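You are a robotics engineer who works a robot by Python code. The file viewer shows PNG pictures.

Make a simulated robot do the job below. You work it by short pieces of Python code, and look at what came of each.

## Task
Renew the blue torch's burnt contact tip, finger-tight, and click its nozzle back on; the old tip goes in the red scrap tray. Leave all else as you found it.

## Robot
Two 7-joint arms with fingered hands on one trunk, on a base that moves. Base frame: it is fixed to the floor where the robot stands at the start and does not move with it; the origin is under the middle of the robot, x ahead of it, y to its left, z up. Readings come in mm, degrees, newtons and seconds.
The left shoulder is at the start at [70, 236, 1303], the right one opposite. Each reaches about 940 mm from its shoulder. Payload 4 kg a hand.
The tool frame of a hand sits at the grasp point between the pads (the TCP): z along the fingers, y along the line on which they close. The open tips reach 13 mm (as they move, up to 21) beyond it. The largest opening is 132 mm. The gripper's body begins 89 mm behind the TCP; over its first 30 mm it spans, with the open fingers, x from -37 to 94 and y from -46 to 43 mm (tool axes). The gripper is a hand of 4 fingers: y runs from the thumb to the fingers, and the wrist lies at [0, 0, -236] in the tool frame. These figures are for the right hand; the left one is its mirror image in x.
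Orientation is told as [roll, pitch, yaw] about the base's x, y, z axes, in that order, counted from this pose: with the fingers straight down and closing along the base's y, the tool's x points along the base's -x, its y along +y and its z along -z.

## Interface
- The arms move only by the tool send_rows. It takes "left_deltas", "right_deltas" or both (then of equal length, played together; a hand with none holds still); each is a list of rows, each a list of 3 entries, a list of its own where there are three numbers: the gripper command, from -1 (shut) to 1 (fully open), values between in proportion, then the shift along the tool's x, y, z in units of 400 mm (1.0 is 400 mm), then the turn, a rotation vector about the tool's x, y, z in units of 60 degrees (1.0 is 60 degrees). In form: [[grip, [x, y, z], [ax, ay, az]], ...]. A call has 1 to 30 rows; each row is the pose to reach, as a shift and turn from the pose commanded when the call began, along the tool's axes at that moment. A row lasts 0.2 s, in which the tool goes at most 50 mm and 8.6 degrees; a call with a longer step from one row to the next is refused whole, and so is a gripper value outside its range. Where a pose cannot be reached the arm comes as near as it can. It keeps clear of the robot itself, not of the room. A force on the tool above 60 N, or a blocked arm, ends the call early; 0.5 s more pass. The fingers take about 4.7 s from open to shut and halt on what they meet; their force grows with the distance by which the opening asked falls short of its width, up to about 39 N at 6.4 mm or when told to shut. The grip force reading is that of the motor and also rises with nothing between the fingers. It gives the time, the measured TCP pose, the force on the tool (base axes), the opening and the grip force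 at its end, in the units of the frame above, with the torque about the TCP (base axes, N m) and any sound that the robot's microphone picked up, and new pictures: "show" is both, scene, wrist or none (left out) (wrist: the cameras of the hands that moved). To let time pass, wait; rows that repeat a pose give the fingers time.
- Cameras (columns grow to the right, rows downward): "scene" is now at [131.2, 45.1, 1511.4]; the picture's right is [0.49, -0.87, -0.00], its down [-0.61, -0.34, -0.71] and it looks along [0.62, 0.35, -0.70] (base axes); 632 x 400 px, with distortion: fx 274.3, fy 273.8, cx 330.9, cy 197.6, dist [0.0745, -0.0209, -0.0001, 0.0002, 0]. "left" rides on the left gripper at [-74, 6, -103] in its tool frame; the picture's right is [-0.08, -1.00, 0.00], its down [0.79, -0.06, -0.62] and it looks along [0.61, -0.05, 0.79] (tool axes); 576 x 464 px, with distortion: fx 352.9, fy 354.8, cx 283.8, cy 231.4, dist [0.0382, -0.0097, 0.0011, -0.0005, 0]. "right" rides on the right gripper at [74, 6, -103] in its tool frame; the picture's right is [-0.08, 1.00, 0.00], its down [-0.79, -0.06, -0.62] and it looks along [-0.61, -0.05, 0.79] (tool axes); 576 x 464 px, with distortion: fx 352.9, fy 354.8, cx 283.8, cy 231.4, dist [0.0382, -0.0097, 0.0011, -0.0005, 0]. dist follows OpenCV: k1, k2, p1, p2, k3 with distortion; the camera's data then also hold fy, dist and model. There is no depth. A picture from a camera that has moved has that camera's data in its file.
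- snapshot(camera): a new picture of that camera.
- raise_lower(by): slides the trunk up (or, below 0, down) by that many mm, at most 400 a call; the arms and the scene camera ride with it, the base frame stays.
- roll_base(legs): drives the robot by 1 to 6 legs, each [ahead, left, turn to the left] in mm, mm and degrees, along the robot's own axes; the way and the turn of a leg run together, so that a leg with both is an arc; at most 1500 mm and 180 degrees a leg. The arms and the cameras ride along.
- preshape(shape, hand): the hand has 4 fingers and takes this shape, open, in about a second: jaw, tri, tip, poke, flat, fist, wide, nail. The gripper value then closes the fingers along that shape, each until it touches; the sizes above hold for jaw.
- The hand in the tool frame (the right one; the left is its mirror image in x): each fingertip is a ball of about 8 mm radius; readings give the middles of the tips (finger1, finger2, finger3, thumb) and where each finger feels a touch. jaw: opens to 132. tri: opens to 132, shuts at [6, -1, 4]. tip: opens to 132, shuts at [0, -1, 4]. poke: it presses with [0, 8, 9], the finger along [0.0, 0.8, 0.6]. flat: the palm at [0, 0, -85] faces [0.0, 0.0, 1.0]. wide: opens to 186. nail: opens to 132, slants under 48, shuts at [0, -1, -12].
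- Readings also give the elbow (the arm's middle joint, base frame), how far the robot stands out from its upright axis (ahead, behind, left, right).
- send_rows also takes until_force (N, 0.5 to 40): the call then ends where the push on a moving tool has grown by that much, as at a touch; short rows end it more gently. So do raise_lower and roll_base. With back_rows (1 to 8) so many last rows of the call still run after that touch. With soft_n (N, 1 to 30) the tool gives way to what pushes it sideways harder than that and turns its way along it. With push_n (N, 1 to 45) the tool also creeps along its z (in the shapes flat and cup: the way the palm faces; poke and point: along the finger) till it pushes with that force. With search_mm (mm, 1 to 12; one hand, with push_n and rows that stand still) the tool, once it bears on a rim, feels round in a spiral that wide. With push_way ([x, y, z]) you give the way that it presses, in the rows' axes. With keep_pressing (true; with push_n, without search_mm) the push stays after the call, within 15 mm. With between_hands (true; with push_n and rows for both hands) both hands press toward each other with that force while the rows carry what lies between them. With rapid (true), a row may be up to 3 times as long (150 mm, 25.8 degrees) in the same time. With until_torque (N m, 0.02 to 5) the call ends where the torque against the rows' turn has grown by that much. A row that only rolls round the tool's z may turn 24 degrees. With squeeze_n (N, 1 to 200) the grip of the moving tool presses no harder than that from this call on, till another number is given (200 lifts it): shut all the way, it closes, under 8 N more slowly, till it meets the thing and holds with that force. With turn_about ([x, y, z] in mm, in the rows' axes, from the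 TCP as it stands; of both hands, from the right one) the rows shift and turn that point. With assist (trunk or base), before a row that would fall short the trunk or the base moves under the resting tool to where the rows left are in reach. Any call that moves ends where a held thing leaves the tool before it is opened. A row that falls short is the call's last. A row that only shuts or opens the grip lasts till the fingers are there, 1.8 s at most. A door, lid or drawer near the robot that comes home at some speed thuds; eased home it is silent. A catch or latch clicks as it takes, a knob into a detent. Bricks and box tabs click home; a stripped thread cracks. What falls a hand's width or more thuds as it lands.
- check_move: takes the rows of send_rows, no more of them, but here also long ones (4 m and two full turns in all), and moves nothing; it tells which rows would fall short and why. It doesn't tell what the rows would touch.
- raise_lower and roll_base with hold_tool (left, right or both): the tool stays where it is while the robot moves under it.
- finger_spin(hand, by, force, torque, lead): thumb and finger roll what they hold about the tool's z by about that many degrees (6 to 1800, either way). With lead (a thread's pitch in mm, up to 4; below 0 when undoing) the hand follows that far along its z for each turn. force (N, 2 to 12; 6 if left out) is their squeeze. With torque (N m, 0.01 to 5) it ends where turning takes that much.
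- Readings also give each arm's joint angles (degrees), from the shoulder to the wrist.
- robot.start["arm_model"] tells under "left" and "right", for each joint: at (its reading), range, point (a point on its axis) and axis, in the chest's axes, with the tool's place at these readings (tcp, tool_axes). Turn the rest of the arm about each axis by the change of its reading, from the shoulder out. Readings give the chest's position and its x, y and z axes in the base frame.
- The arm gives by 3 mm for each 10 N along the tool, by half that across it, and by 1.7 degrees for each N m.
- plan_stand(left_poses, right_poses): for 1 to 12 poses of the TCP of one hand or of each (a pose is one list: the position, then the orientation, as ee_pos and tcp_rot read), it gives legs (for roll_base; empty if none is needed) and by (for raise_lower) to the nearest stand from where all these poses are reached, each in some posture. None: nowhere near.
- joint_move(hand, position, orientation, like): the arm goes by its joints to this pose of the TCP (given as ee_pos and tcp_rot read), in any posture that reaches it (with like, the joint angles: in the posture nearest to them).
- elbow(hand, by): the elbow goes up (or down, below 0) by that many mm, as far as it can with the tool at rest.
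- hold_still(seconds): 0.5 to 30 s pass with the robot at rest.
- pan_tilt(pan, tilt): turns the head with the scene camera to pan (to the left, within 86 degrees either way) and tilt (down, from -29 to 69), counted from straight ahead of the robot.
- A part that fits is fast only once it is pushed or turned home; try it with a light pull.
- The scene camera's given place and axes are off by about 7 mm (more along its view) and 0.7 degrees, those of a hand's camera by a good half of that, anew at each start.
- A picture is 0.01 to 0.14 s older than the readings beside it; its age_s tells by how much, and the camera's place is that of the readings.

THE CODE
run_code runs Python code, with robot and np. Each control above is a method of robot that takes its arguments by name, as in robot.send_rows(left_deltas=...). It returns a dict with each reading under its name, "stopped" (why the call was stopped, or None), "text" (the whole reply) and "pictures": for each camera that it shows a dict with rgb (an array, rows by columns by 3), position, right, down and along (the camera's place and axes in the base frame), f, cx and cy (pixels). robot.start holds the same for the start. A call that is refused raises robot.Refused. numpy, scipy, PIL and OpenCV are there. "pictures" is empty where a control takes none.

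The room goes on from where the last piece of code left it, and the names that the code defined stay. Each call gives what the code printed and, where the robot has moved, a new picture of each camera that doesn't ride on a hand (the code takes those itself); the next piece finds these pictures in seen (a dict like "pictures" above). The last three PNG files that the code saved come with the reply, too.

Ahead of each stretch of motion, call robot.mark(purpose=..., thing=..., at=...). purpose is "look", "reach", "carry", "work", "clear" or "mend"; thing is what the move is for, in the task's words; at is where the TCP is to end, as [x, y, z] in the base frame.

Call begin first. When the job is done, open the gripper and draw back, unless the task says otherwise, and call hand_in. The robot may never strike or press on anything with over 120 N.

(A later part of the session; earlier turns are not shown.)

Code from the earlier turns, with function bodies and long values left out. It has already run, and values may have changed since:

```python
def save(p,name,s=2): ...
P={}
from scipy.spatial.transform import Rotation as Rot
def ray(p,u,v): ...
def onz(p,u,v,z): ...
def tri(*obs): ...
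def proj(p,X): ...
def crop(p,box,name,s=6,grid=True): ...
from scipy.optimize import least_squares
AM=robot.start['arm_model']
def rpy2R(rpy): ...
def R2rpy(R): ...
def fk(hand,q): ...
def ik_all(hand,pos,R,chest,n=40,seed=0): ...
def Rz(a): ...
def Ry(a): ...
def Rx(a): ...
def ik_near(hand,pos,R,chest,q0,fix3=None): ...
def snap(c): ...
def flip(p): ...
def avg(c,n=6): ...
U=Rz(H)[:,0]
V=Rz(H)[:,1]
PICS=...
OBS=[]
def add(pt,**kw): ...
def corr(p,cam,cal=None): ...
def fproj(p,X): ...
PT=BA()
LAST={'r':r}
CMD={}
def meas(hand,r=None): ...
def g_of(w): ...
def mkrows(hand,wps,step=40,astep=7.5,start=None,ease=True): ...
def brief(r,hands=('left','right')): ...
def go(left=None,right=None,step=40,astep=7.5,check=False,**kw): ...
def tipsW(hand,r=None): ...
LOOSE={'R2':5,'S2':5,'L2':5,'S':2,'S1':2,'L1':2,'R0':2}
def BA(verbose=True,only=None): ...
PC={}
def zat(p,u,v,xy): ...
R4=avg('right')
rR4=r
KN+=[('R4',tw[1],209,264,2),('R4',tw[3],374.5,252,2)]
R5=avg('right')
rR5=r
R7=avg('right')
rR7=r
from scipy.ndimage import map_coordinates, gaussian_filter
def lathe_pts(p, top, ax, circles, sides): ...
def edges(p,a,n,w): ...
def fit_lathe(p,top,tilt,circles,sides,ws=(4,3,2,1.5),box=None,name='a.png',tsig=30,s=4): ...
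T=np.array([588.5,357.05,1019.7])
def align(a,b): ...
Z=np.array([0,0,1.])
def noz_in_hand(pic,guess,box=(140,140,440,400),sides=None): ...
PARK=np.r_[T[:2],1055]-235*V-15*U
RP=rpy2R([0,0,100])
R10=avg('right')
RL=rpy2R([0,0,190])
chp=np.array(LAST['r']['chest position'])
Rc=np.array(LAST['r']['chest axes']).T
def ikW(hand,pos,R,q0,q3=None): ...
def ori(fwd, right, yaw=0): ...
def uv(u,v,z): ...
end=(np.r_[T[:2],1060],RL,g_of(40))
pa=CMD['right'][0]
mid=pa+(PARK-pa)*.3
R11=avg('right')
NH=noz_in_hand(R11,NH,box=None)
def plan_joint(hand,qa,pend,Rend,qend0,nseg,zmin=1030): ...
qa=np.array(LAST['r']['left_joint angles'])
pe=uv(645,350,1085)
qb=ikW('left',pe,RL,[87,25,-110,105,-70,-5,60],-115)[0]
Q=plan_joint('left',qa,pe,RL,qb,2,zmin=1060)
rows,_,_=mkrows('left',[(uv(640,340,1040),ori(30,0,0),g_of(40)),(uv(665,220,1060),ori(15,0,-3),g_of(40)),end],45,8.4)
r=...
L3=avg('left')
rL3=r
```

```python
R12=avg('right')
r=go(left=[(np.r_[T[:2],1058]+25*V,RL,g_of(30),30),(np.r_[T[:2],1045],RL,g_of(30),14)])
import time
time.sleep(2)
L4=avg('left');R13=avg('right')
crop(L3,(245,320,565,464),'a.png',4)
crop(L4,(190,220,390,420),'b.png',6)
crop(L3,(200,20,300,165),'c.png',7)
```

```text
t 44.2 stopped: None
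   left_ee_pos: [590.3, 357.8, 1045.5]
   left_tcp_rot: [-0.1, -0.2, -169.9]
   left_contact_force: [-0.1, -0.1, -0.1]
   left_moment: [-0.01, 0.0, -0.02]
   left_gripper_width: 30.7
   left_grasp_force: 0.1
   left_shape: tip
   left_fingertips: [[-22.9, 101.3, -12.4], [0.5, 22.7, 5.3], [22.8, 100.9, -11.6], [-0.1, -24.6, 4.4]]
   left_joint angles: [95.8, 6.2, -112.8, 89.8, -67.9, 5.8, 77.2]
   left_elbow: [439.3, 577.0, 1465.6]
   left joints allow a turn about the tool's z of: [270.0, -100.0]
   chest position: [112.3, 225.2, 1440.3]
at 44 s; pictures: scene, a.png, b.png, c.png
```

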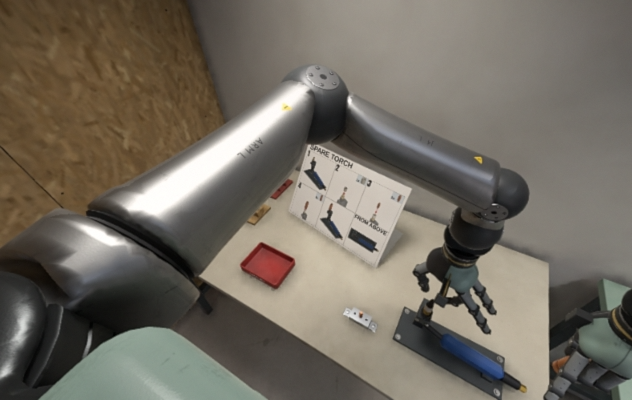

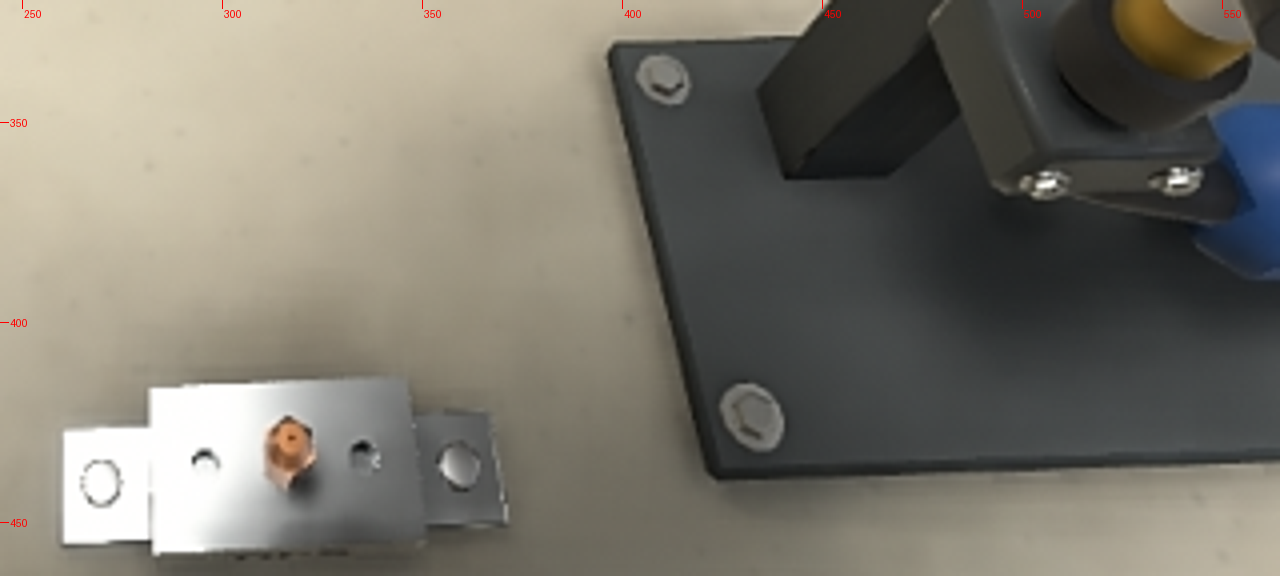

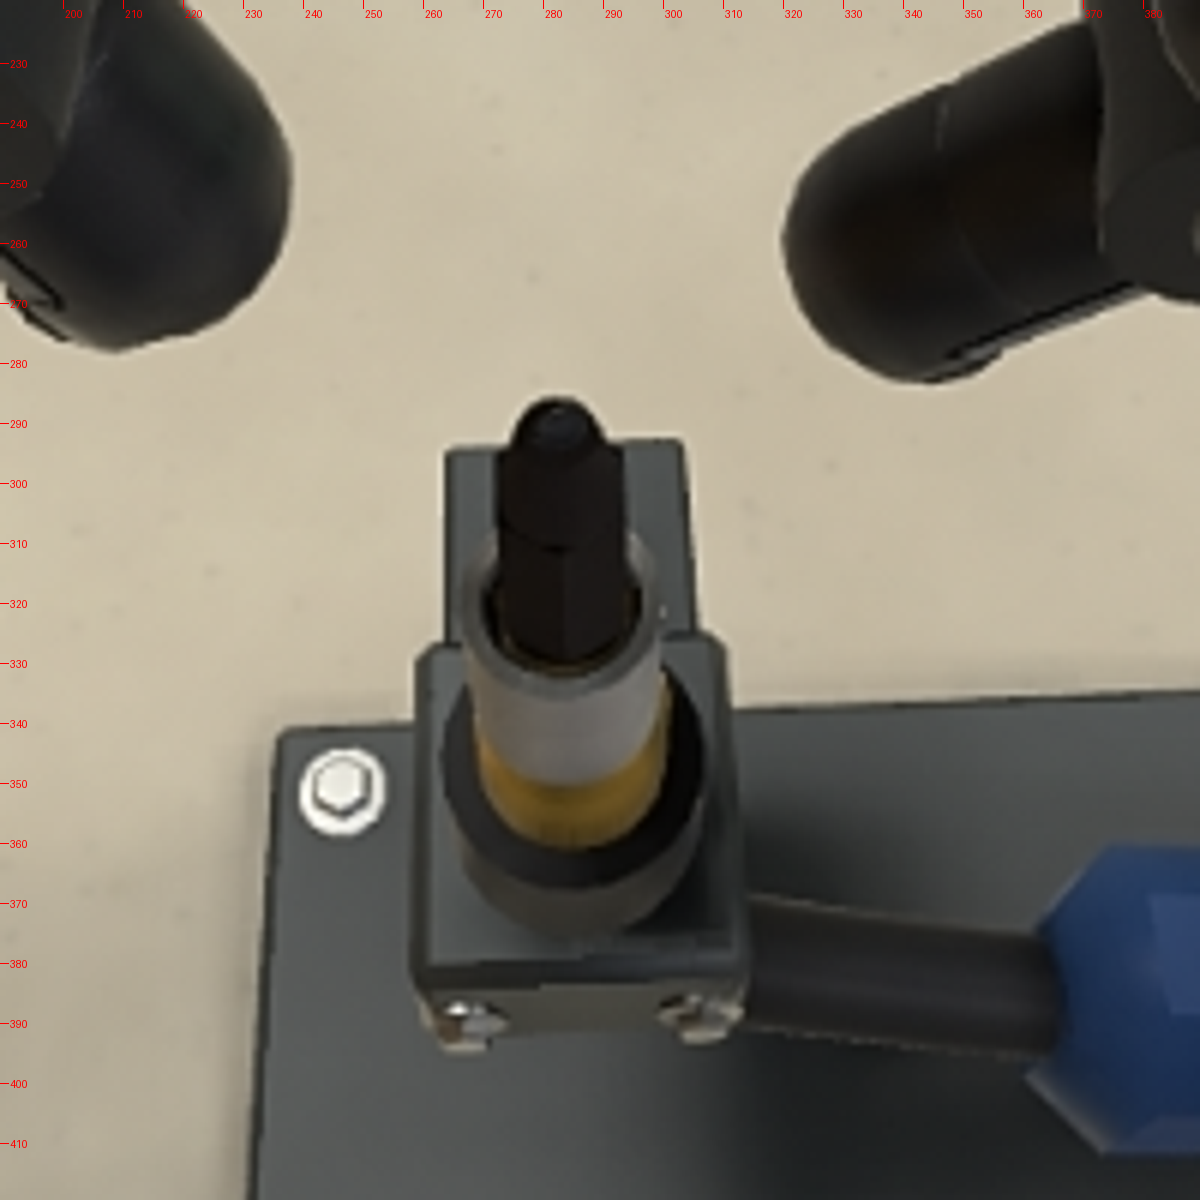

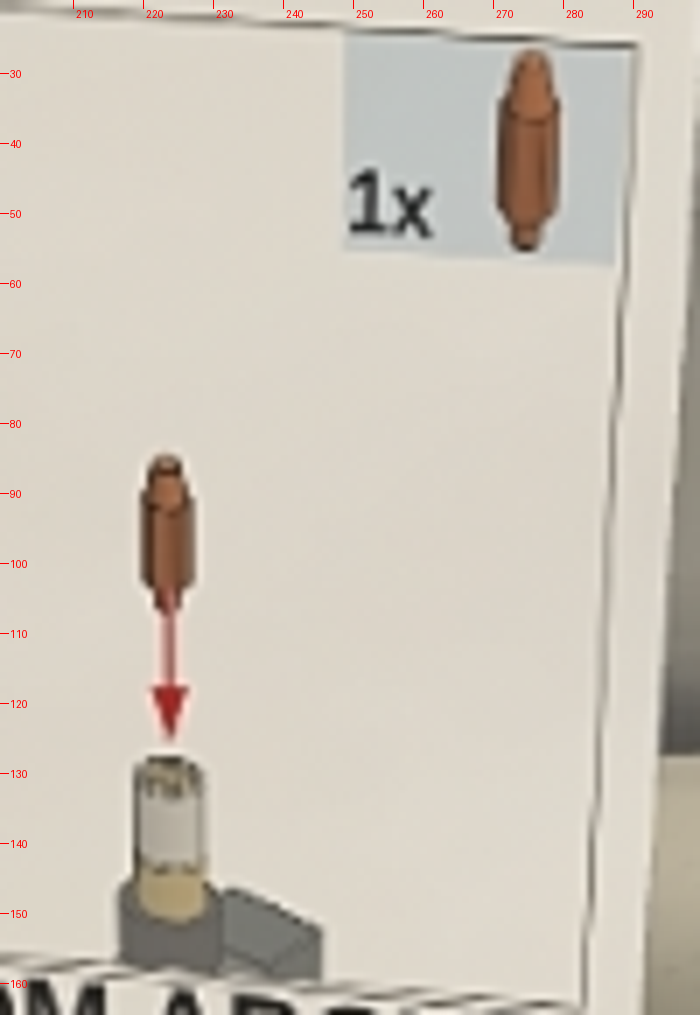

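```python
def mount(pic,r,hand):
    p,R=meas(hand,r); A=np.array([pic['right'],pic['down'],pic['along']]).T; return R.T@(pic['position']-p),R.T@A
ml=[mount(flip(P['left']),robot.start,'left'),mount(L3,rL3,'left'),mount(L4,LAST['r'],'left')]
mr=[mount(flip(P['right']),robot.start,'right'),mount(R4,rR4,'right'),mount(R5,rR5,'right'),mount(R7,rR7,'right')]
for m in ml+mr: print(m[0].round(1),m[1].T.round(3).ravel())
rL4=LAST['r']
crop(R13,(205,0,315,205),'a.png',7)
print(R11['position'],R12['position'],R13['position'])
```

```text
[ -74.3    6.8 -102.4] [ 0.078  0.997 -0.001 -0.786  0.062  0.615  0.613 -0.048  0.789]
[ -74.4    6.  -104.3] [ 0.077  0.997  0.002 -0.786  0.059  0.616  0.614 -0.049  0.788]
[ -75.7    5.5 -103.4] [ 0.077  0.997 -0.    -0.784  0.061  0.617  0.615 -0.047  0.787]
[  73.3    5.8 -104.8] [ 0.077 -0.997 -0.002  0.786  0.059  0.615 -0.613 -0.049  0.788]
[  73.3    6.  -101.7] [ 0.078 -0.997 -0.     0.784  0.061  0.617 -0.616 -0.048  0.787]
[  75.3    5.7 -102. ] [ 0.081 -0.997  0.     0.785  0.064  0.616 -0.614 -0.05   0.787]
[  73.5    6.6 -102.8] [ 0.076 -0.997 -0.002  0.785  0.059  0.616 -0.615 -0.048  0.787]
[ 650.1   52.8 1155.8] [ 650.6   53.3 1157.5] [ 649.2   52.3 1155.6]
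at 44 s; pictures: a.png
```

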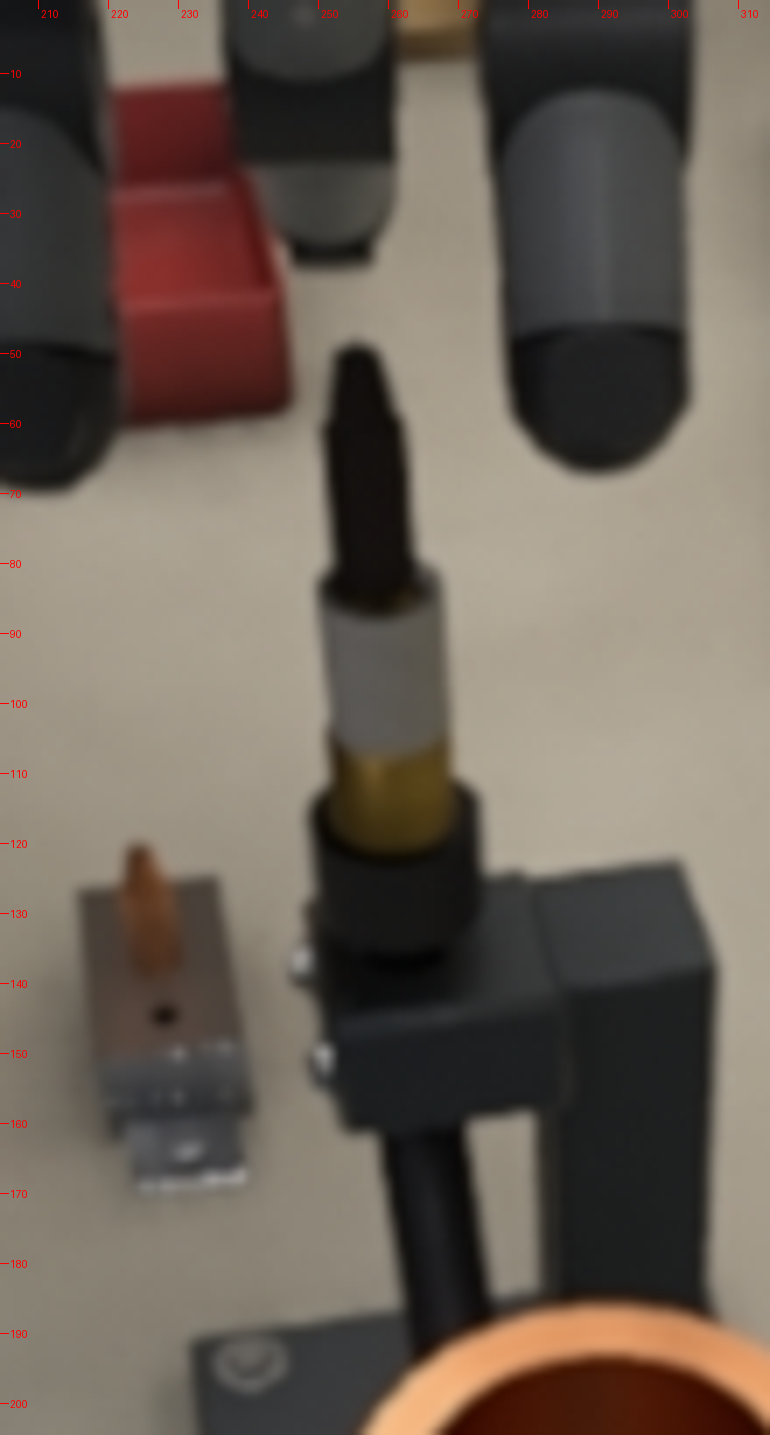

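```python
def toolcam(hand):
    m=ml if hand=='left' else mr; A=Rot.from_matrix([x[1] for x in m]).mean().as_matrix()
    q={k:v for k,v in L4.items() if k!='rgb'}; q['position']=np.array([-74 if hand=='left' else 74,6,-103.]); q['right'],q['down'],q['along']=A.T; return q
PICS['TL']=(toolcam('left'),'left');PICS['TR']=(toolcam('right'),'right')
KN=[k for k in KN if k[0]=='S3']
KN+=[('TR',np.array([0,36,5.]),188.5,264.5,2),('TR',np.array([0,-38.5,4.]),394,249.5,2),('TR',np.array([0,28.8,5.]),209,264,2),('TR',np.array([0,-30.7,4.]),374.5,252,2)]
KN+=[('TL',np.array([0,22.7,5.]),342,259.5,2),('TL',np.array([0,-24.7,4.]),212,250.5,2)]
for k,pp,c in (('L3',L3,'left'),('L4',L4,'left'),('R11',R11,'right'),('R13',R13,'right'),('R10',R10,'right'),('R7',R7,'right')): PICS[k]=(pp,c)
for k in PICS: LOOSE[k]=max(LOOSE.get(k,1),1.6)
LOOSE['TL']=LOOSE['TR']=.02
add('scrFL',L3=(410.5,339.3),L4=(246.4,351.4),R11=(242,196),R13=(240.2,194.3),R10=(254.6,371.2),R7=(248.2,338.2))
add('scrNL',L3=(432.5,423.5),R7=(241.3,448.2,.7))
add('scrNR',R11=(269.2,383,.7))
add('clL',L3=(506,365.5,1.5),L4=(268,390.3,1.5),R11=(249.5,138,1),R10=(275.5,417.5,1.5))
add('clR',L3=(539,364.5,1.5),L4=(306.5,388.8,1.5),R11=(252,152.5,1),R10=(311,416.5,1.5))
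add('post',L4=(263.8,294.6,1),L3=(477.5,289.5,1.5),R11=(303,124,1),R13=(301.5,122.6,1))
add('cardBR',L3=(284.5,274.5,1))
add('holeL',L3=(295.7,435,.7));add('holeR',L3=(335.6,433,.7),R11=(229.8,146.2),R13=(228,144.6))
add('newtop',L3=(317.2,428.8),R11=(225.9,122.6),R13=(224.3,120.9))
add('trayFR',R11=(246,43.5,1.5))
add('sleevetop',L4=(283.4,320.2),R11=(260.7,84.8),R13=(258.9,83.3),R10=(292.8,361.8))
add('oldtop',L4=(282.5,292,1),R11=(257.2,51.2),R13=(255.3,49.8))
BA()
for nm,uv_ in (('top',(257.2,50)),('hex top',(258.3,62)),('sleeve top',(260.7,84.8)),('sleeve bottom',(261.7,105)),('collar',(262.5,117.5))): print(nm,zat(PC['R11'],*uv_,PT['sleevetop']))
for k,w,X in (('L4',21.3,PT['oldtop']-[0,0,12]),('L4',33.3,PT['sleevetop']),('L4',26.8,PT['sleevetop']),('R11',12,PT['oldtop']-[0,0,12]),('L3',7.3,PT['holeL'])): print(w*((X-PC[k]['position'])@PC[k]['along'])/353)
```

```text
res scrFL S1 [-1.5  1.3]
  res scrFL L1 [4.3 1.9]
  res scrFL S [-1.2  1.5]
  res scrFL R2 [1.2 6.1]
  res scrFL S2 [-0.8  2.5]
  res scrNL S1 [-0.1  1.2]
  res scrNL S [-0.1  1.3]
  res scrNL R2 [0.4 3.5]
  res scrNL S2 [-0.   1.3]
  res scrNR S1 [ 1.8 -1.6]
  res scrNR S [ 2.2 -1.3]
  res scrNR R2 [-1.2 -3.6]
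  res scrNR R0 [-0.6 -2.8]
  res clR L1 [-1.1 -0.2]
  res cardBR L1 [ 1.  -2.2]
  res cardBR R2 [1.1 2.9]
  res cardTR L1 [-1.  -0.5]
  res cardTR R2 [4.7 1.3]
  res cardTL S1 [2.1 0.1]
  res noztop S1 [-1.6 -0.1]
  res noztop S [-1.3 -0.4]
  res noztop R2 [-1.3  1. ]
  res noztop S2 [-1.4 -0.1]
  res post L1 [-1.5 -1.8]
  res newtop S1 [ 0.2 -1.3]
  res newtop S [ 0.4 -1. ]
  res newtop S2 [ 0.9 -1.5]
  res newtop R2 [-1.5 -6.3]
  res holeL R2 [-0.6 -1.2]
  res holeR S2 [ 1.  -1.8]
  res holeR R2 [-1.  -4.4]
  res trayFR R2 [-0.8 -6.8]
  res noztop S3 [-1.7  0.2]
  res scrFL R3 [0.5 6.3]
  res scrFL S3 [-1.1  2.5]
  res scrNL S3 [-0.1  1.4]
  res scrNR R3 [-8.7 -6.3]
  res clL R3 [ 1.7 -4.5]
  res holeR S3 [ 0.8 -1.6]
  res newtop S3 [ 0.7 -1.4]
  res cardBR R3 [ 2.3 -4.7]
  res cardBR S3 [-1.1  2.2]
  res scrFL R4 [-1.3  5.2]
  res scrNL R4 [-1.1 -2. ]
  res clL R4 [ 2.2 -5.3]
  res clR R4 [ 2.4 -3.4]
  res scrFL L3 [3.5 6.4]
  res scrFL L4 [-0.6  4.1]
  res scrFL R11 [ 33.2 -10.6]
  res scrFL R13 [29.7 -8.6]
  res scrFL R10 [-1.6  6.7]
  res scrFL R7 [-0.3  3.9]
  res scrNL L3 [1.5 1.7]
  res scrNL R7 [-0.3 -3.4]
  res scrNR R11 [-13.8   4.7]
  res clL R11 [-10.5   0.1]
  res clL R10 [ 0.1 -3.2]
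  res clR L4 [ 4.3 -2. ]
  res clR R11 [-10.7   0.3]
  res post L4 [ 2.1 -4.8]
  res post L3 [-0.6 -3.7]
  res post R11 [-9.3  3.5]
  res post R13 [-11.9   5.4]
  res cardBR L3 [-2.2  4.3]
  res holeR L3 [-3.3 -8. ]
  res holeR R11 [-6.1  2.2]
  res holeR R13 [-8.6  2.1]
  res newtop L3 [-1.4 -4.7]
  res newtop R11 [-5.6  2.2]
  res newtop R13 [-7.7  1.9]
  res trayFR R11 [-5.6  0.6]
  res sleevetop R11 [-3.3  1.2]
  res sleevetop R13 [-5.3  1.6]
  res sleevetop R10 [ 0.3 -4.3]
  known S3 [-0.3 -1.5]
  known S3 [ 0.3 -1.3]
  known S3 [ 1.2 -1. ]
  known S3 [ 1.1 -0.6]
  known TR [ 8.3 -8.3]
  known TR [-1.2  5.5]
  known TR [ 7.4 -7.8]
  known TL [2.7 4.3]
  known TL [-4.6  2.2]
scene [-24.8  -16.17  19.94  -2.52   1.08  -1.04] [2.67 2.3  2.34 0.18 0.2  0.17]
left [-0.25 -8.22  9.4  -3.17  1.95 -0.4 ] [0.59 0.55 1.22 0.15 0.16 0.15]
right [-4.63 -3.01 -3.45 -0.83  1.43 -3.88] [0.47 0.47 1.03 0.12 0.12 0.14]
cardBL [618.1 957.4 777.5] [4.7 5.4 5.9]
cardBR [650.  543.3 814.6] [1.7 1.3 2.9]
cardTL [ 770.2  981.7 1033.2] [5.5 5.2 2.8]
cardTR [ 809.9  574.4 1052. ] [3.4 1.4 2. ]
clL [565.9 356.7 919.4] [0.6 0.5 1.2]
clR [573.3 333.4 919.7] [0.6 0.5 1.2]
holeL [498.1 494.5 815.9] [0.9 0.9 2.7]
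holeR [514.7 462.9 812. ] [0.8 0.8 1.6]
newtop [507.9 480.1 840.4] [0.8 0.8 1.6]
noztop [ 581.4  356.7 1022.8] [0.9 0.5 1.4]
oldtop [ 586.8  355.6 1014. ] [0.6 0.6 1. ]
post [622.7 375.5 928.9] [0.7 0.6 1.2]
scrFL [603.8 391.9 821.4] [0.7 0.6 1.4]
scrNL [536.3 370.  812.7] [0.7 0.6 1.7]
scrNR [624.4 137.1 809.9] [0.8 0.8 1.6]
sleevetop [586.6 354.9 982.9] [0.6 0.5 1. ]
trayFR [480.1 750.  830.1] [1.8 3.  3.6]
cost 7524.009879682572
top (np.float64(1015.3), 0.0)
hex top (np.float64(1005.1), -0.9)
sleeve top (np.float64(984.2), -3.0)
sleeve bottom (np.float64(963.5), -4.1)
collar (np.float64(949.5), -5.0)
9.32045977945928
16.04573384401218
12.913683694280072
10.77704928582267
6.685396410734633
at 44 s; pictures: none, as the robot has not moved
```

```python
OBS[:]=[(('scrNL',)+o[1:]) if (o[0]=='scrFL' and o[1] in ('R11','R13')) else o for o in OBS]
BA()
for nm,uv_ in (('top',(257.2,50)),('hex top',(258.3,62)),('sleeve top',(260.7,84.8)),('sleeve bottom',(261.7,105)),('collar',(262.5,117.5))): print(nm,zat(PC['R11'],*uv_,PT['sleevetop']))
for k,w,X in (('L4',21.3,PT['oldtop']-[0,0,12]),('L4',33.3,PT['sleevetop']),('L4',26.8,PT['sleevetop']),('R11',12,PT['oldtop']-[0,0,12]),('L3',7.3,PT['holeL'])): print(w*((X-PC[k]['position'])@PC[k]['along'])/353)
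```

```text
scene [-5.84  4.4  10.12 -0.53 -0.26 -0.13] [2.65 2.29 2.34 0.18 0.19 0.17]
left [ 4.08 -0.55  1.63  0.1  -0.    0.01] [0.61 0.57 1.23 0.15 0.16 0.15]
right [ 1.09 -1.19  3.02  0.23 -0.26 -0.06] [0.45 0.44 0.96 0.12 0.12 0.14]
cardBL [620.  979.6 801.4] [4.9 5.8 5.7]
cardBR [670.8 563.3 805.1] [1.9 1.5 3. ]
cardTL [ 765.2  996.9 1065.1] [5.5 5.5 2.5]
cardTR [ 820.   582.6 1065.7] [3.4 1.5 2. ]
clL [571.7 364.3 917.5] [0.7 0.5 1.2]
clR [578.6 341.1 917.6] [0.6 0.5 1.2]
holeL [502.8 507.3 820.2] [1.  1.  2.8]
holeR [513.4 472.6 819.4] [0.8 0.8 1.6]
newtop [507.5 489.6 847. ] [0.8 0.8 1.5]
noztop [ 589.5  357.3 1019. ] [0.9 0.5 1.4]
oldtop [ 589.4  357.3 1012.3] [0.6 0.6 1. ]
post [628.  382.7 927.3] [0.7 0.6 1.2]
scrFL [624.4 407.4 809.1] [0.8 0.6 1.7]
scrNL [546.8 384.1 808. ] [0.7 0.6 1.4]
scrNR [617.7 147.8 809.1] [0.8 0.7 1.6]
sleevetop [589.9 357.6 982.6] [0.6 0.5 1. ]
trayFR [484.9 768.1 835. ] [1.9 3.2 3.5]
cost 27.941522704104536
top (np.float64(1013.2), 0.4)
hex top (np.float64(1003.2), 0.3)
sleeve top (np.float64(982.6), -0.2)
sleeve bottom (np.float64(962.5), 0.4)
collar (np.float64(948.9), 0.6)
9.746569085218418
16.585183458498946
13.347835335969123
10.579001361837046
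6.688197760740328
at 44 s; pictures: none, as the robot has not moved
```

```python
def tool_from(pc,hand):
    tc=corr(PICS['TL' if hand=='left' else 'TR'][0],hand)
    A=np.array([pc['right'],pc['down'],pc['along']]).T; At=np.array([tc['right'],tc['down'],tc['along']]).T
    R=A@At.T; return pc['position']-R@tc['position'],R
pt_,Rt_=tool_from(PC['L4'],'left'); print(pt_,R2rpy(Rt_),CMD['left'][0])
CMD['left']=(pt_,RL)
AX=np.array([589.6,357.4,0])
pg=AX+1000.5*Z+0.9*RL[:,1]
robot.mark(purpose='reach',thing='burnt contact tip',at=pg.tolist())
r=go(left=[(pg+8*Z,RL,g_of(18),13),(pg,RL,g_of(18),4)])
time.sleep(1.5)
L5=avg('left');R14=avg('right')
crop(L5,(190,190,390,390),'b.png',6);crop(R14,(205,20,315,205),'a.png',7)
```

```text
[ 588.69357463  357.64240993 1045.92689672] [  -0.05215888   -0.09640995 -169.94643389] [ 588.5   357.05 1045.  ]
t 45.7 stopped: None
   left_ee_pos: [591.0, 357.4, 999.4]
   left_tcp_rot: [-0.2, -0.3, -169.9]
   left_contact_force: [-0.4, 0.3, -0.2]
   left_moment: [0.02, 0.0, 0.0]
   left_gripper_width: 17.9
   left_grasp_force: 0.0
   left_shape: tip
   left_fingertips: [[-23.1, 102.6, -13.4], [0.0, 17.6, 5.6], [23.2, 97.9, -8.5], [-0.6, -19.9, 3.3]]
   left_joint angles: [91.0, 4.6, -115.3, 85.4, -65.0, 2.9, 74.9]
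   left_elbow: [439.2, 568.4, 1433.6]
   left joints allow a turn about the tool's z of: [260.0, -100.0]
   chest position: [112.7, 225.2, 1440.3]
at 46 s; pictures: scene, b.png, a.png
```

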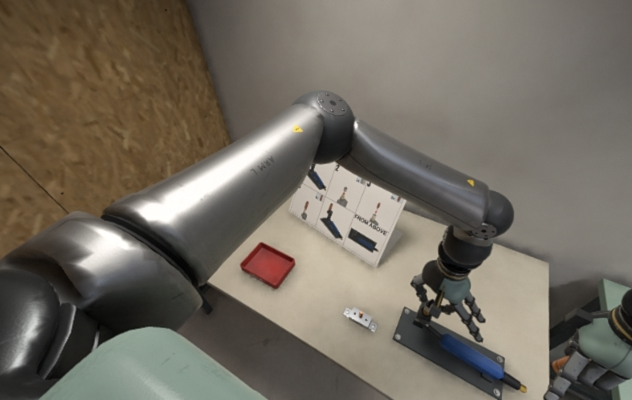

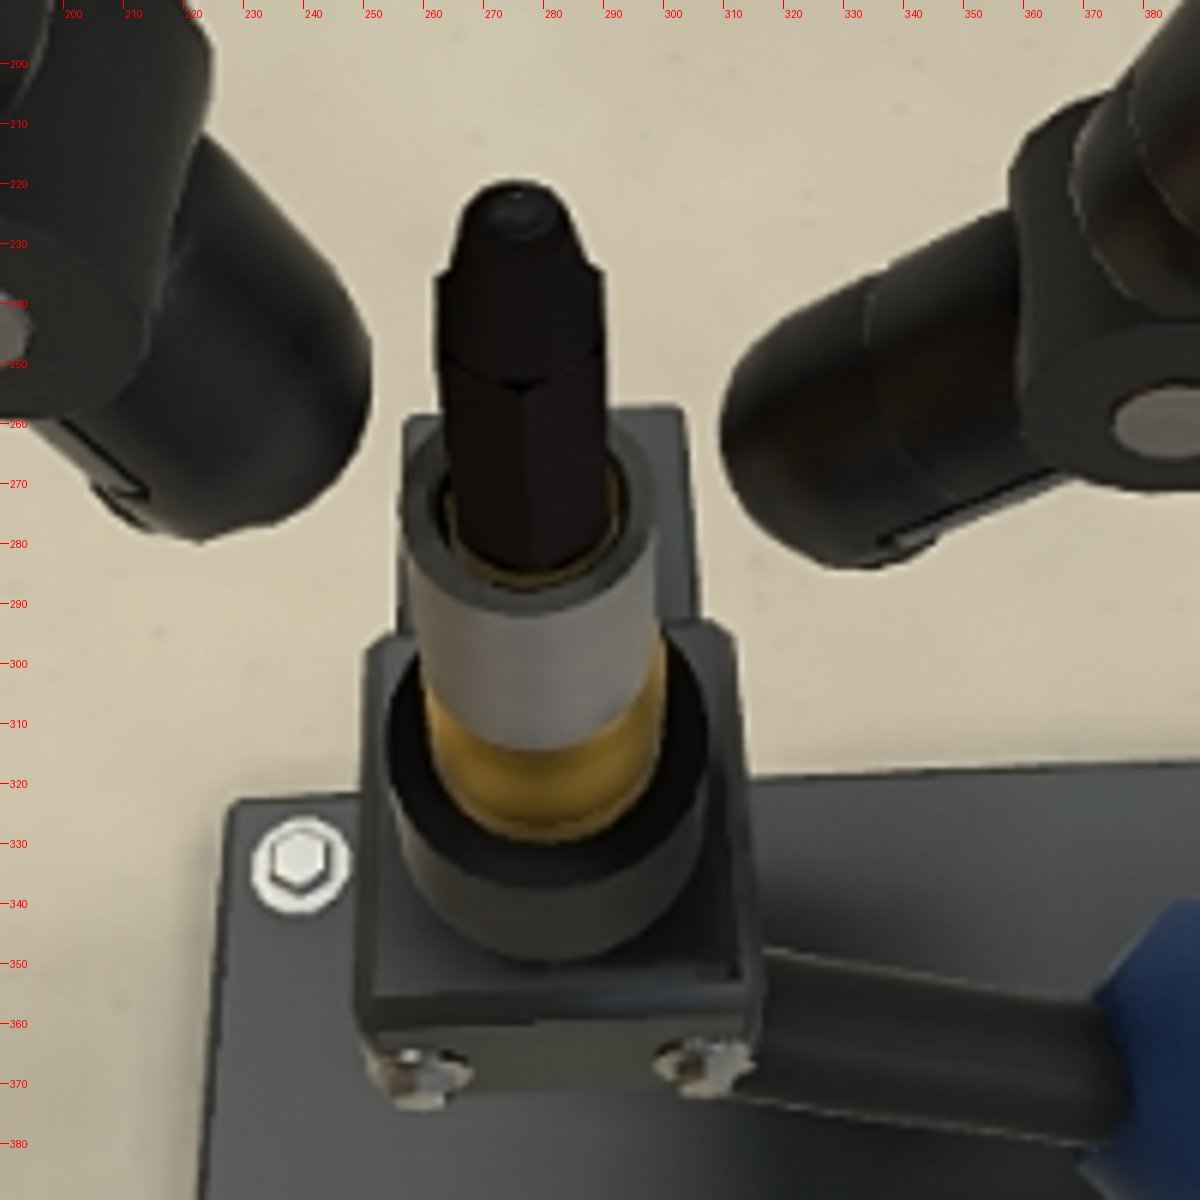

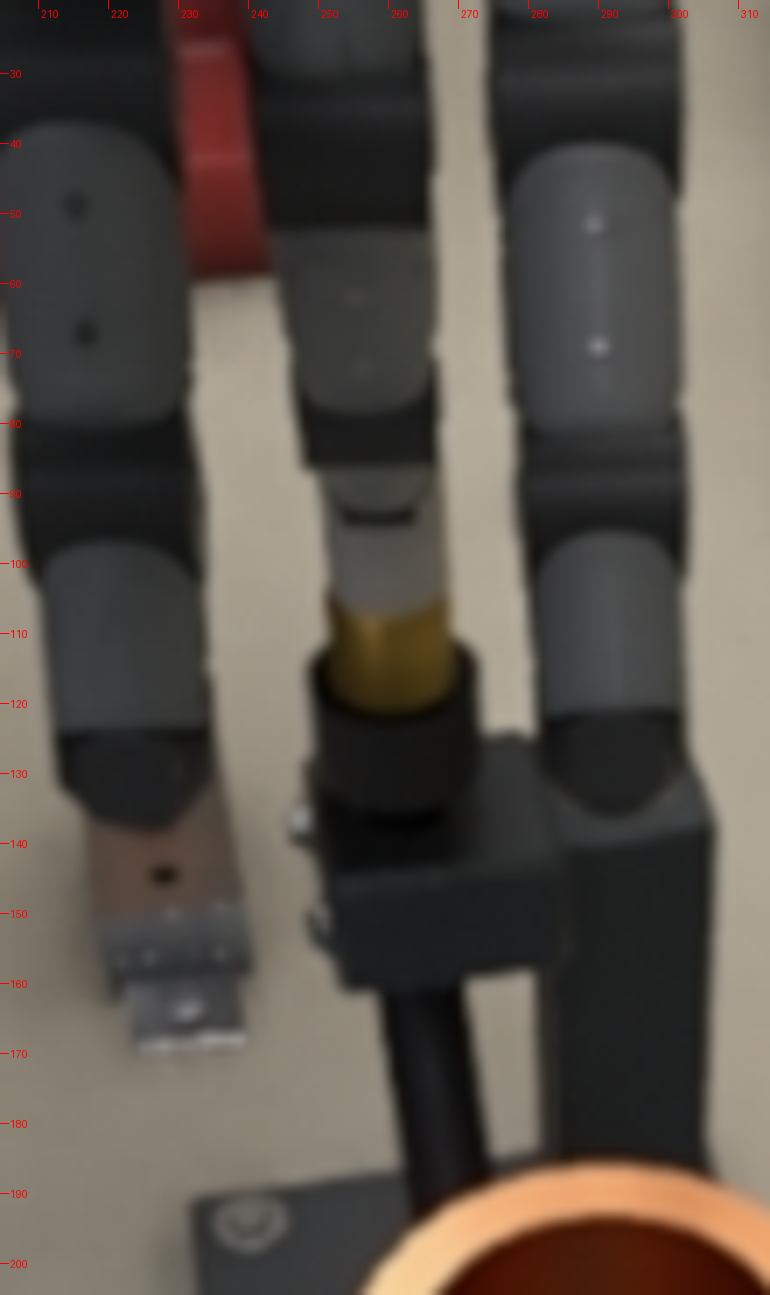

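```python
PICS['L5']=(L5,'left');LOOSE['L5']=1.6
add('scrFL',L5=(239.6,333.5));add('clL',L5=(259.5,368.8,1.5));add('clR',L5=(308,367.3,1.5));add('post',L5=(257,258.6,1));add('sleevetop',L5=(277.2,274));add('oldtop',L5=(275.8,226,1))
KN+=[('TL',np.array([0,17.6,5.]),331.8,262,2),('TL',np.array([0,-19.7,4.]),225.5,252.5,2)]
BA(only=['oldtop','sleevetop'])
pt_,Rt_=tool_from(PC['L5'],'left'); print(pt_,R2rpy(Rt_),CMD['left'][0])
print(Rt_.T@(PT['oldtop']-pt_),Rt_.T@(PT['sleevetop']-pt_))
print(fproj(PC['TL'],np.array([[0,-1,4.5],[0,0,4.5]])))
```

```text
known TL [-3.4 -2.1]
scene [-5.85  4.65 10.64 -0.5  -0.25 -0.08] [2.64 2.27 2.31 0.17 0.19 0.16]
left [ 3.87 -0.89  2.52  0.08  0.02  0.05] [0.49 0.45 1.12 0.14 0.14 0.14]
right [ 0.94 -1.22  3.    0.25 -0.25 -0.01] [0.44 0.44 0.94 0.12 0.11 0.14]
oldtop [ 589.5  357.6 1012.6] [0.6 0.5 0.9]
sleevetop [589.8 358.1 982.7] [0.5 0.4 0.9]
cost 33.96763216122475
[589.9932385  356.84706134 999.86460943] [  -0.10259585   -0.23649524 -170.05812729] [ 589.75628336  356.51367302 1000.5       ]
[ -0.39318742  -0.83990937 -12.73727643] [ 0.14522824 -1.25099419 17.19551988]
[[277.0413013  255.80324992]
 [279.78776501 255.97786453]]
at 46 s; pictures: none, as the robot has not moved
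```

```python
robot.mark(purpose='work',thing='burnt contact tip',at=(pg+6*Z).tolist())
LAST['r']=r=robot.finger_spin(hand='left',by=-360,force=8,lead=-1.0)
brief(r,('left',)); CMD.pop('left',None)
L6=avg('left');R15=avg('right')
crop(L6,(190,190,390,390),'b.png',6);crop(R15,(205,20,315,205),'a.png',5)
```

```text
t 73.7 stopped: None
   left_ee_pos: [589.5, 358.5, 1000.0]
   left_tcp_rot: [-0.4, -0.5, -170.2]
   left_contact_force: [0.3, 0.1, 0.4]
   left_mean force: [0.59, -0.27, 0.18]
   left_moment: [-0.01, -0.01, -0.03]
   left_gripper_width: 11.0
   left_grasp_force: 0.1
   left_shape: tip
   left_fingertips: [[-22.7, 94.7, -6.1], [0.1, 14.7, 4.7], [23.1, 96.0, -5.4], [-1.0, -14.8, 3.5]]
   left_joint angles: [82.7, 7.3, -102.5, 82.8, -76.2, -5.5, 69.0]
   left_elbow: [433.8, 580.7, 1389.0]
   chest position: [111.6, 225.2, 1439.3]
   fingers rolled: -360.0
   strokes: 3
at 74 s; pictures: scene, b.png, a.png
```

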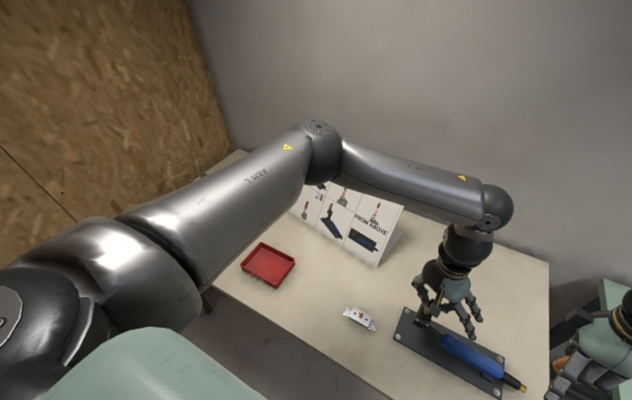

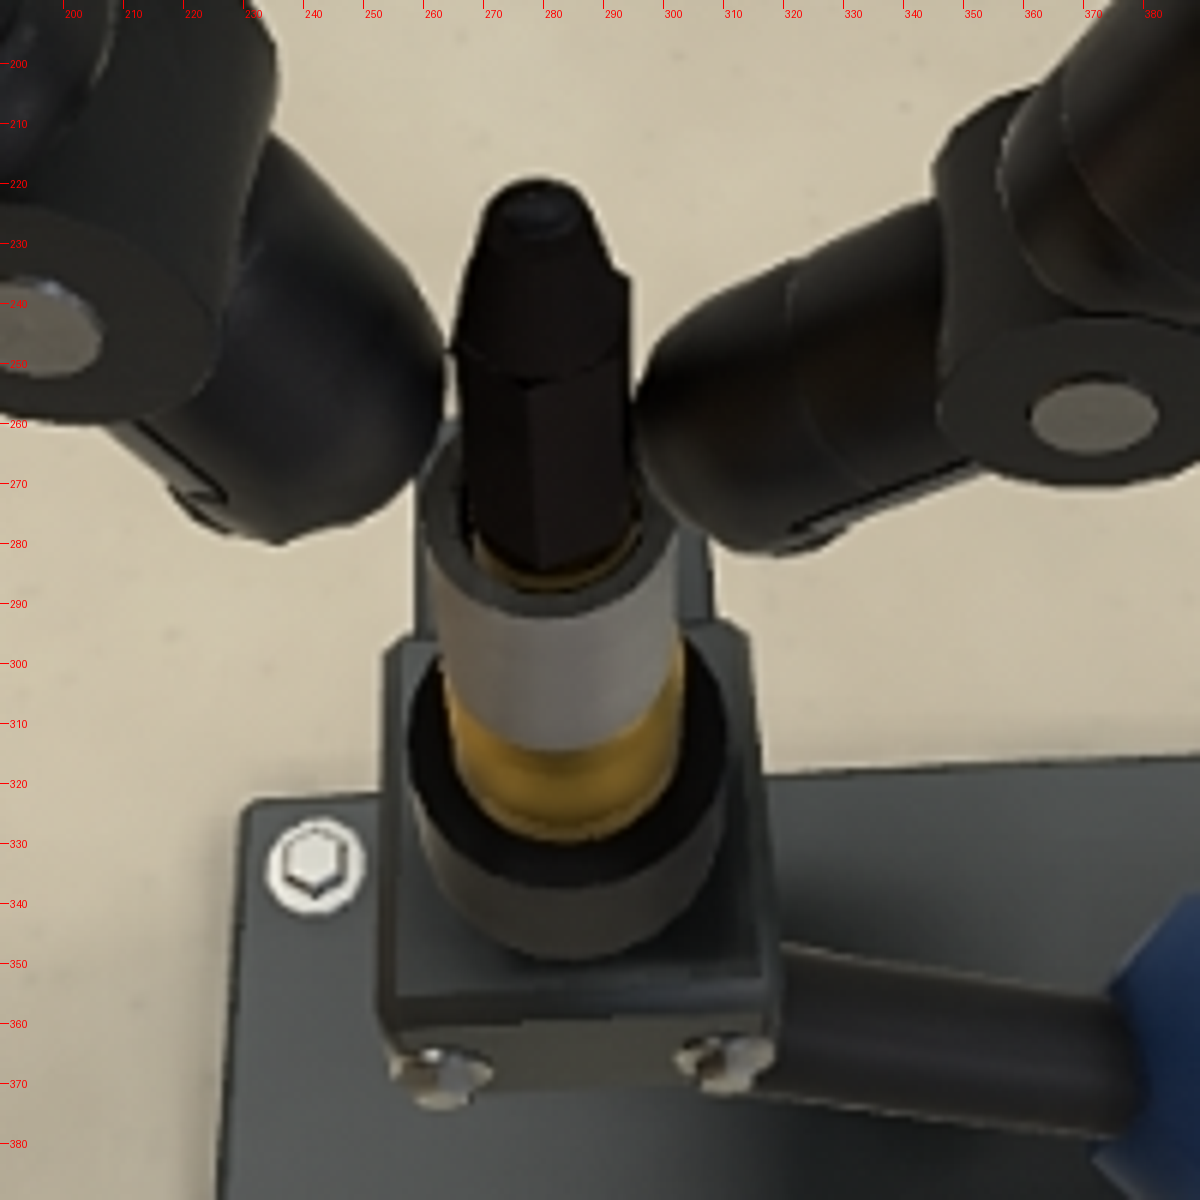

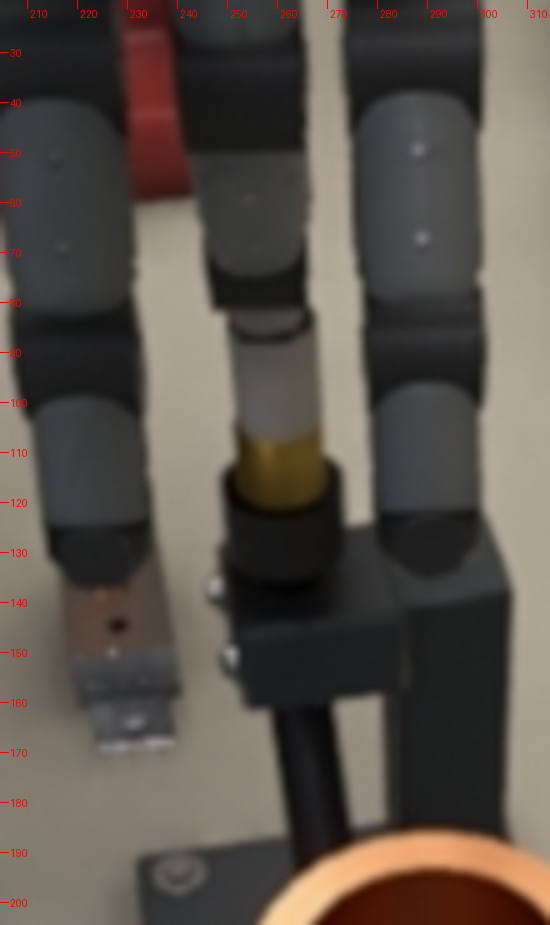

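```python
def shift(a,b,box,guess=(0,0)):
    A=a['rgb'].astype(float).mean(2)**.6;Bm=b['rgb'].astype(float).mean(2)**.6
    A=gaussian_filter(A,.7);Bm=gaussian_filter(Bm,.7)
    yy,xx=np.mgrid[box[1]:box[3],box[0]:box[2]]; t=A[yy,xx]; t=(t-t.mean())/t.std()
    def f(d):
        s=map_coordinates(Bm,[yy+d[1],xx+d[0]],order=1); return ((s-s.mean())/s.std()-t).ravel()
    best=min(((np.sum(f((guess[0]+i,guess[1]+j))**2),(guess[0]+i,guess[1]+j)) for i in range(-6,7) for j in range(-8,9)))
    s=least_squares(f,np.array(best[1])+.1,diff_step=None,x_scale=1); return s.x,s.cost/t.size
def relpose(pa,pca,pb,feats):
    # feats: (world point, half size); gives the corrected camera of pb
    q0=corr(pb,'left'); Xs=[];uvs=[]
    for X,h in feats:
        a=fproj(pca,X)[0]; g=np.round(fproj(q0,X)[0]-a).astype(int); u,v=a.round().astype(int)
        d,c=shift(pa,pb,(u-h,v-h,u+h,v+h),g); Xs.append(X);uvs.append(a+d)
    s=least_squares(lambda e: np.r_[((fproj(corr(q0,None,e),np.array(Xs))-uvs)/.15).ravel(),e/np.array([.8,.8,.8,.12,.12,.12])],np.zeros(6),loss='soft_l1')
    return corr(q0,None,s.x),np.abs(s.fun[:-6]*.15).max()
FE=[(PT['scrFL'],12),(PT['scrNL'],14),(PT['clL'],10),(PT['clR'],10),(AX+[0,0,949]-10*RL[:,0],14),(PT['cardBR'],10)]
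print([fproj(PC['L5'],f[0]).round() for f in FE])
pc6,e=relpose(L5,PC['L5'],L6,FE[:5]); print(e,tool_from(pc6,'left')[0])
d,c=shift(L5,L6,(262,214,290,230)); print(d,c)
print(zat(PC['L5'],275.8,226,PT['oldtop']),zat(pc6,275.8+d[0],226+d[1],PT['oldtop']))
def bright(p,g=.5):
    q=dict(p);q['rgb']=(255*(p['rgb']/255.)**g).astype(np.uint8);return q
crop(bright(L5),(245,210,315,300),'a.png',10);crop(bright(L6),(245,210,315,300),'b.png',10)
```

```text
[array([[239., 333.]]), array([[234., 445.]]), array([[260., 368.]]), array([[307., 366.]]), array([[279., 333.]]), array([[108., 255.]])]
0.19925059603235698 [ 589.25199564  357.88656677 1001.12421573]
[ 3.71090306 -0.42354616] 0.0017410221719668362
(np.float64(1012.9), -0.0) (np.float64(1013.8), -0.1)
at 74 s; pictures: a.png, b.png
```

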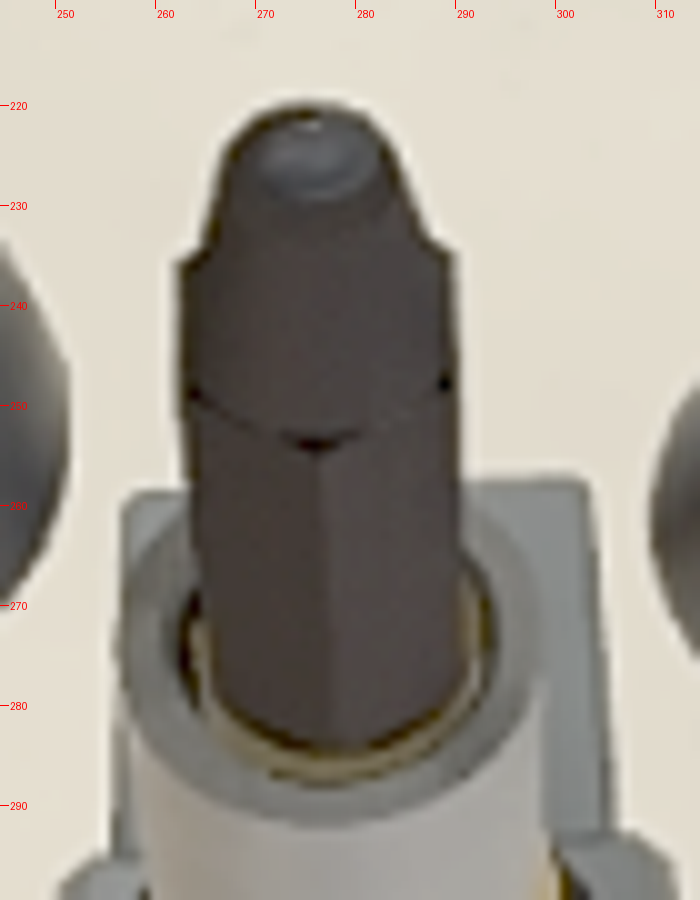

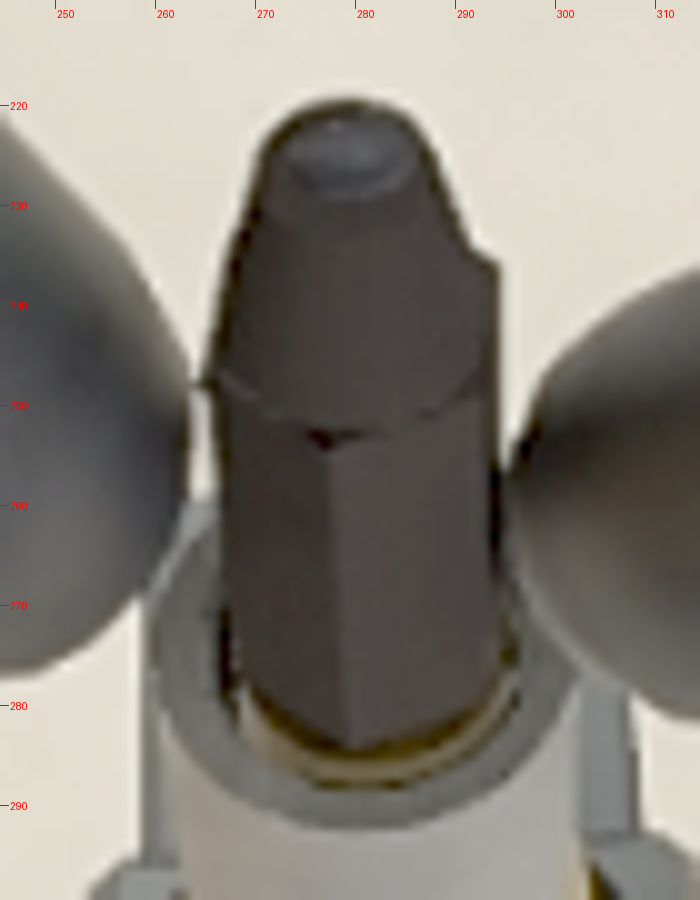

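```python
LAST['r']=r=robot.finger_spin(hand='left',by=-1800,force=8,lead=-1.0)
brief(r)
L7=avg('left');R16=avg('right')
crop(bright(L7,.7),(190,190,390,390),'b.png',6);crop(R16,(205,20,355,365),'a.png',3)
```

```text
t 138.9 stopped: None
   left_ee_pos: [589.8, 358.5, 1003.6]
   left_tcp_rot: [-0.2, 0.0, -90.3]
   left_contact_force: [0.5, 0.4, 0.2]
   left_mean force: [0.57, -0.5, -0.03]
   left_moment: [0.03, 0.04, -0.02]
   left_gripper_width: 12.8
   left_grasp_force: 0.2
   left_shape: tip
   left_fingertips: [[-23.2, 98.5, -9.3], [-0.6, 15.1, 5.3], [22.5, 96.7, -6.5], [0.0, -16.9, 3.5]]
   left_joint angles: [76.0, 8.5, -92.0, 81.3, -83.8, -13.1, 145.6]
   left_elbow: [425.4, 586.1, 1356.5]
   right_ee_pos: [641.9, 126.7, 1053.3]
   right_tcp_rot: [0.0, 0.2, 99.9]
   right_contact_force: [0.5, 0.0, -1.6]
   right_mean force: [0.21, -0.18, -1.2]
   right_moment: [0.0, -0.04, -0.01]
   right_gripper_width: 12.9
   right_grasp_force: 15.0
   right_shape: tri
   right_fingertips: [[22.6, 3.7, 4.0], [0.0, 15.8, 5.0], [-22.8, 86.9, -0.8], [-0.1, -18.7, 2.8]]
   right_touch: [[17.2, 2.5, 3.8], [0.6, 11.8, 5.5], -, [1.5, -12.3, 2.6]]
   right_joint angles: [105.9, 42.4, -125.6, 110.0, -63.1, 2.5, -19.0]
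   right_elbow: [553.5, -113.5, 1496.9]
   chest position: [111.5, 225.2, 1438.9]
   fingers rolled: -980.0
   strokes: 6
at 139 s; pictures: scene, b.png, a.png
```

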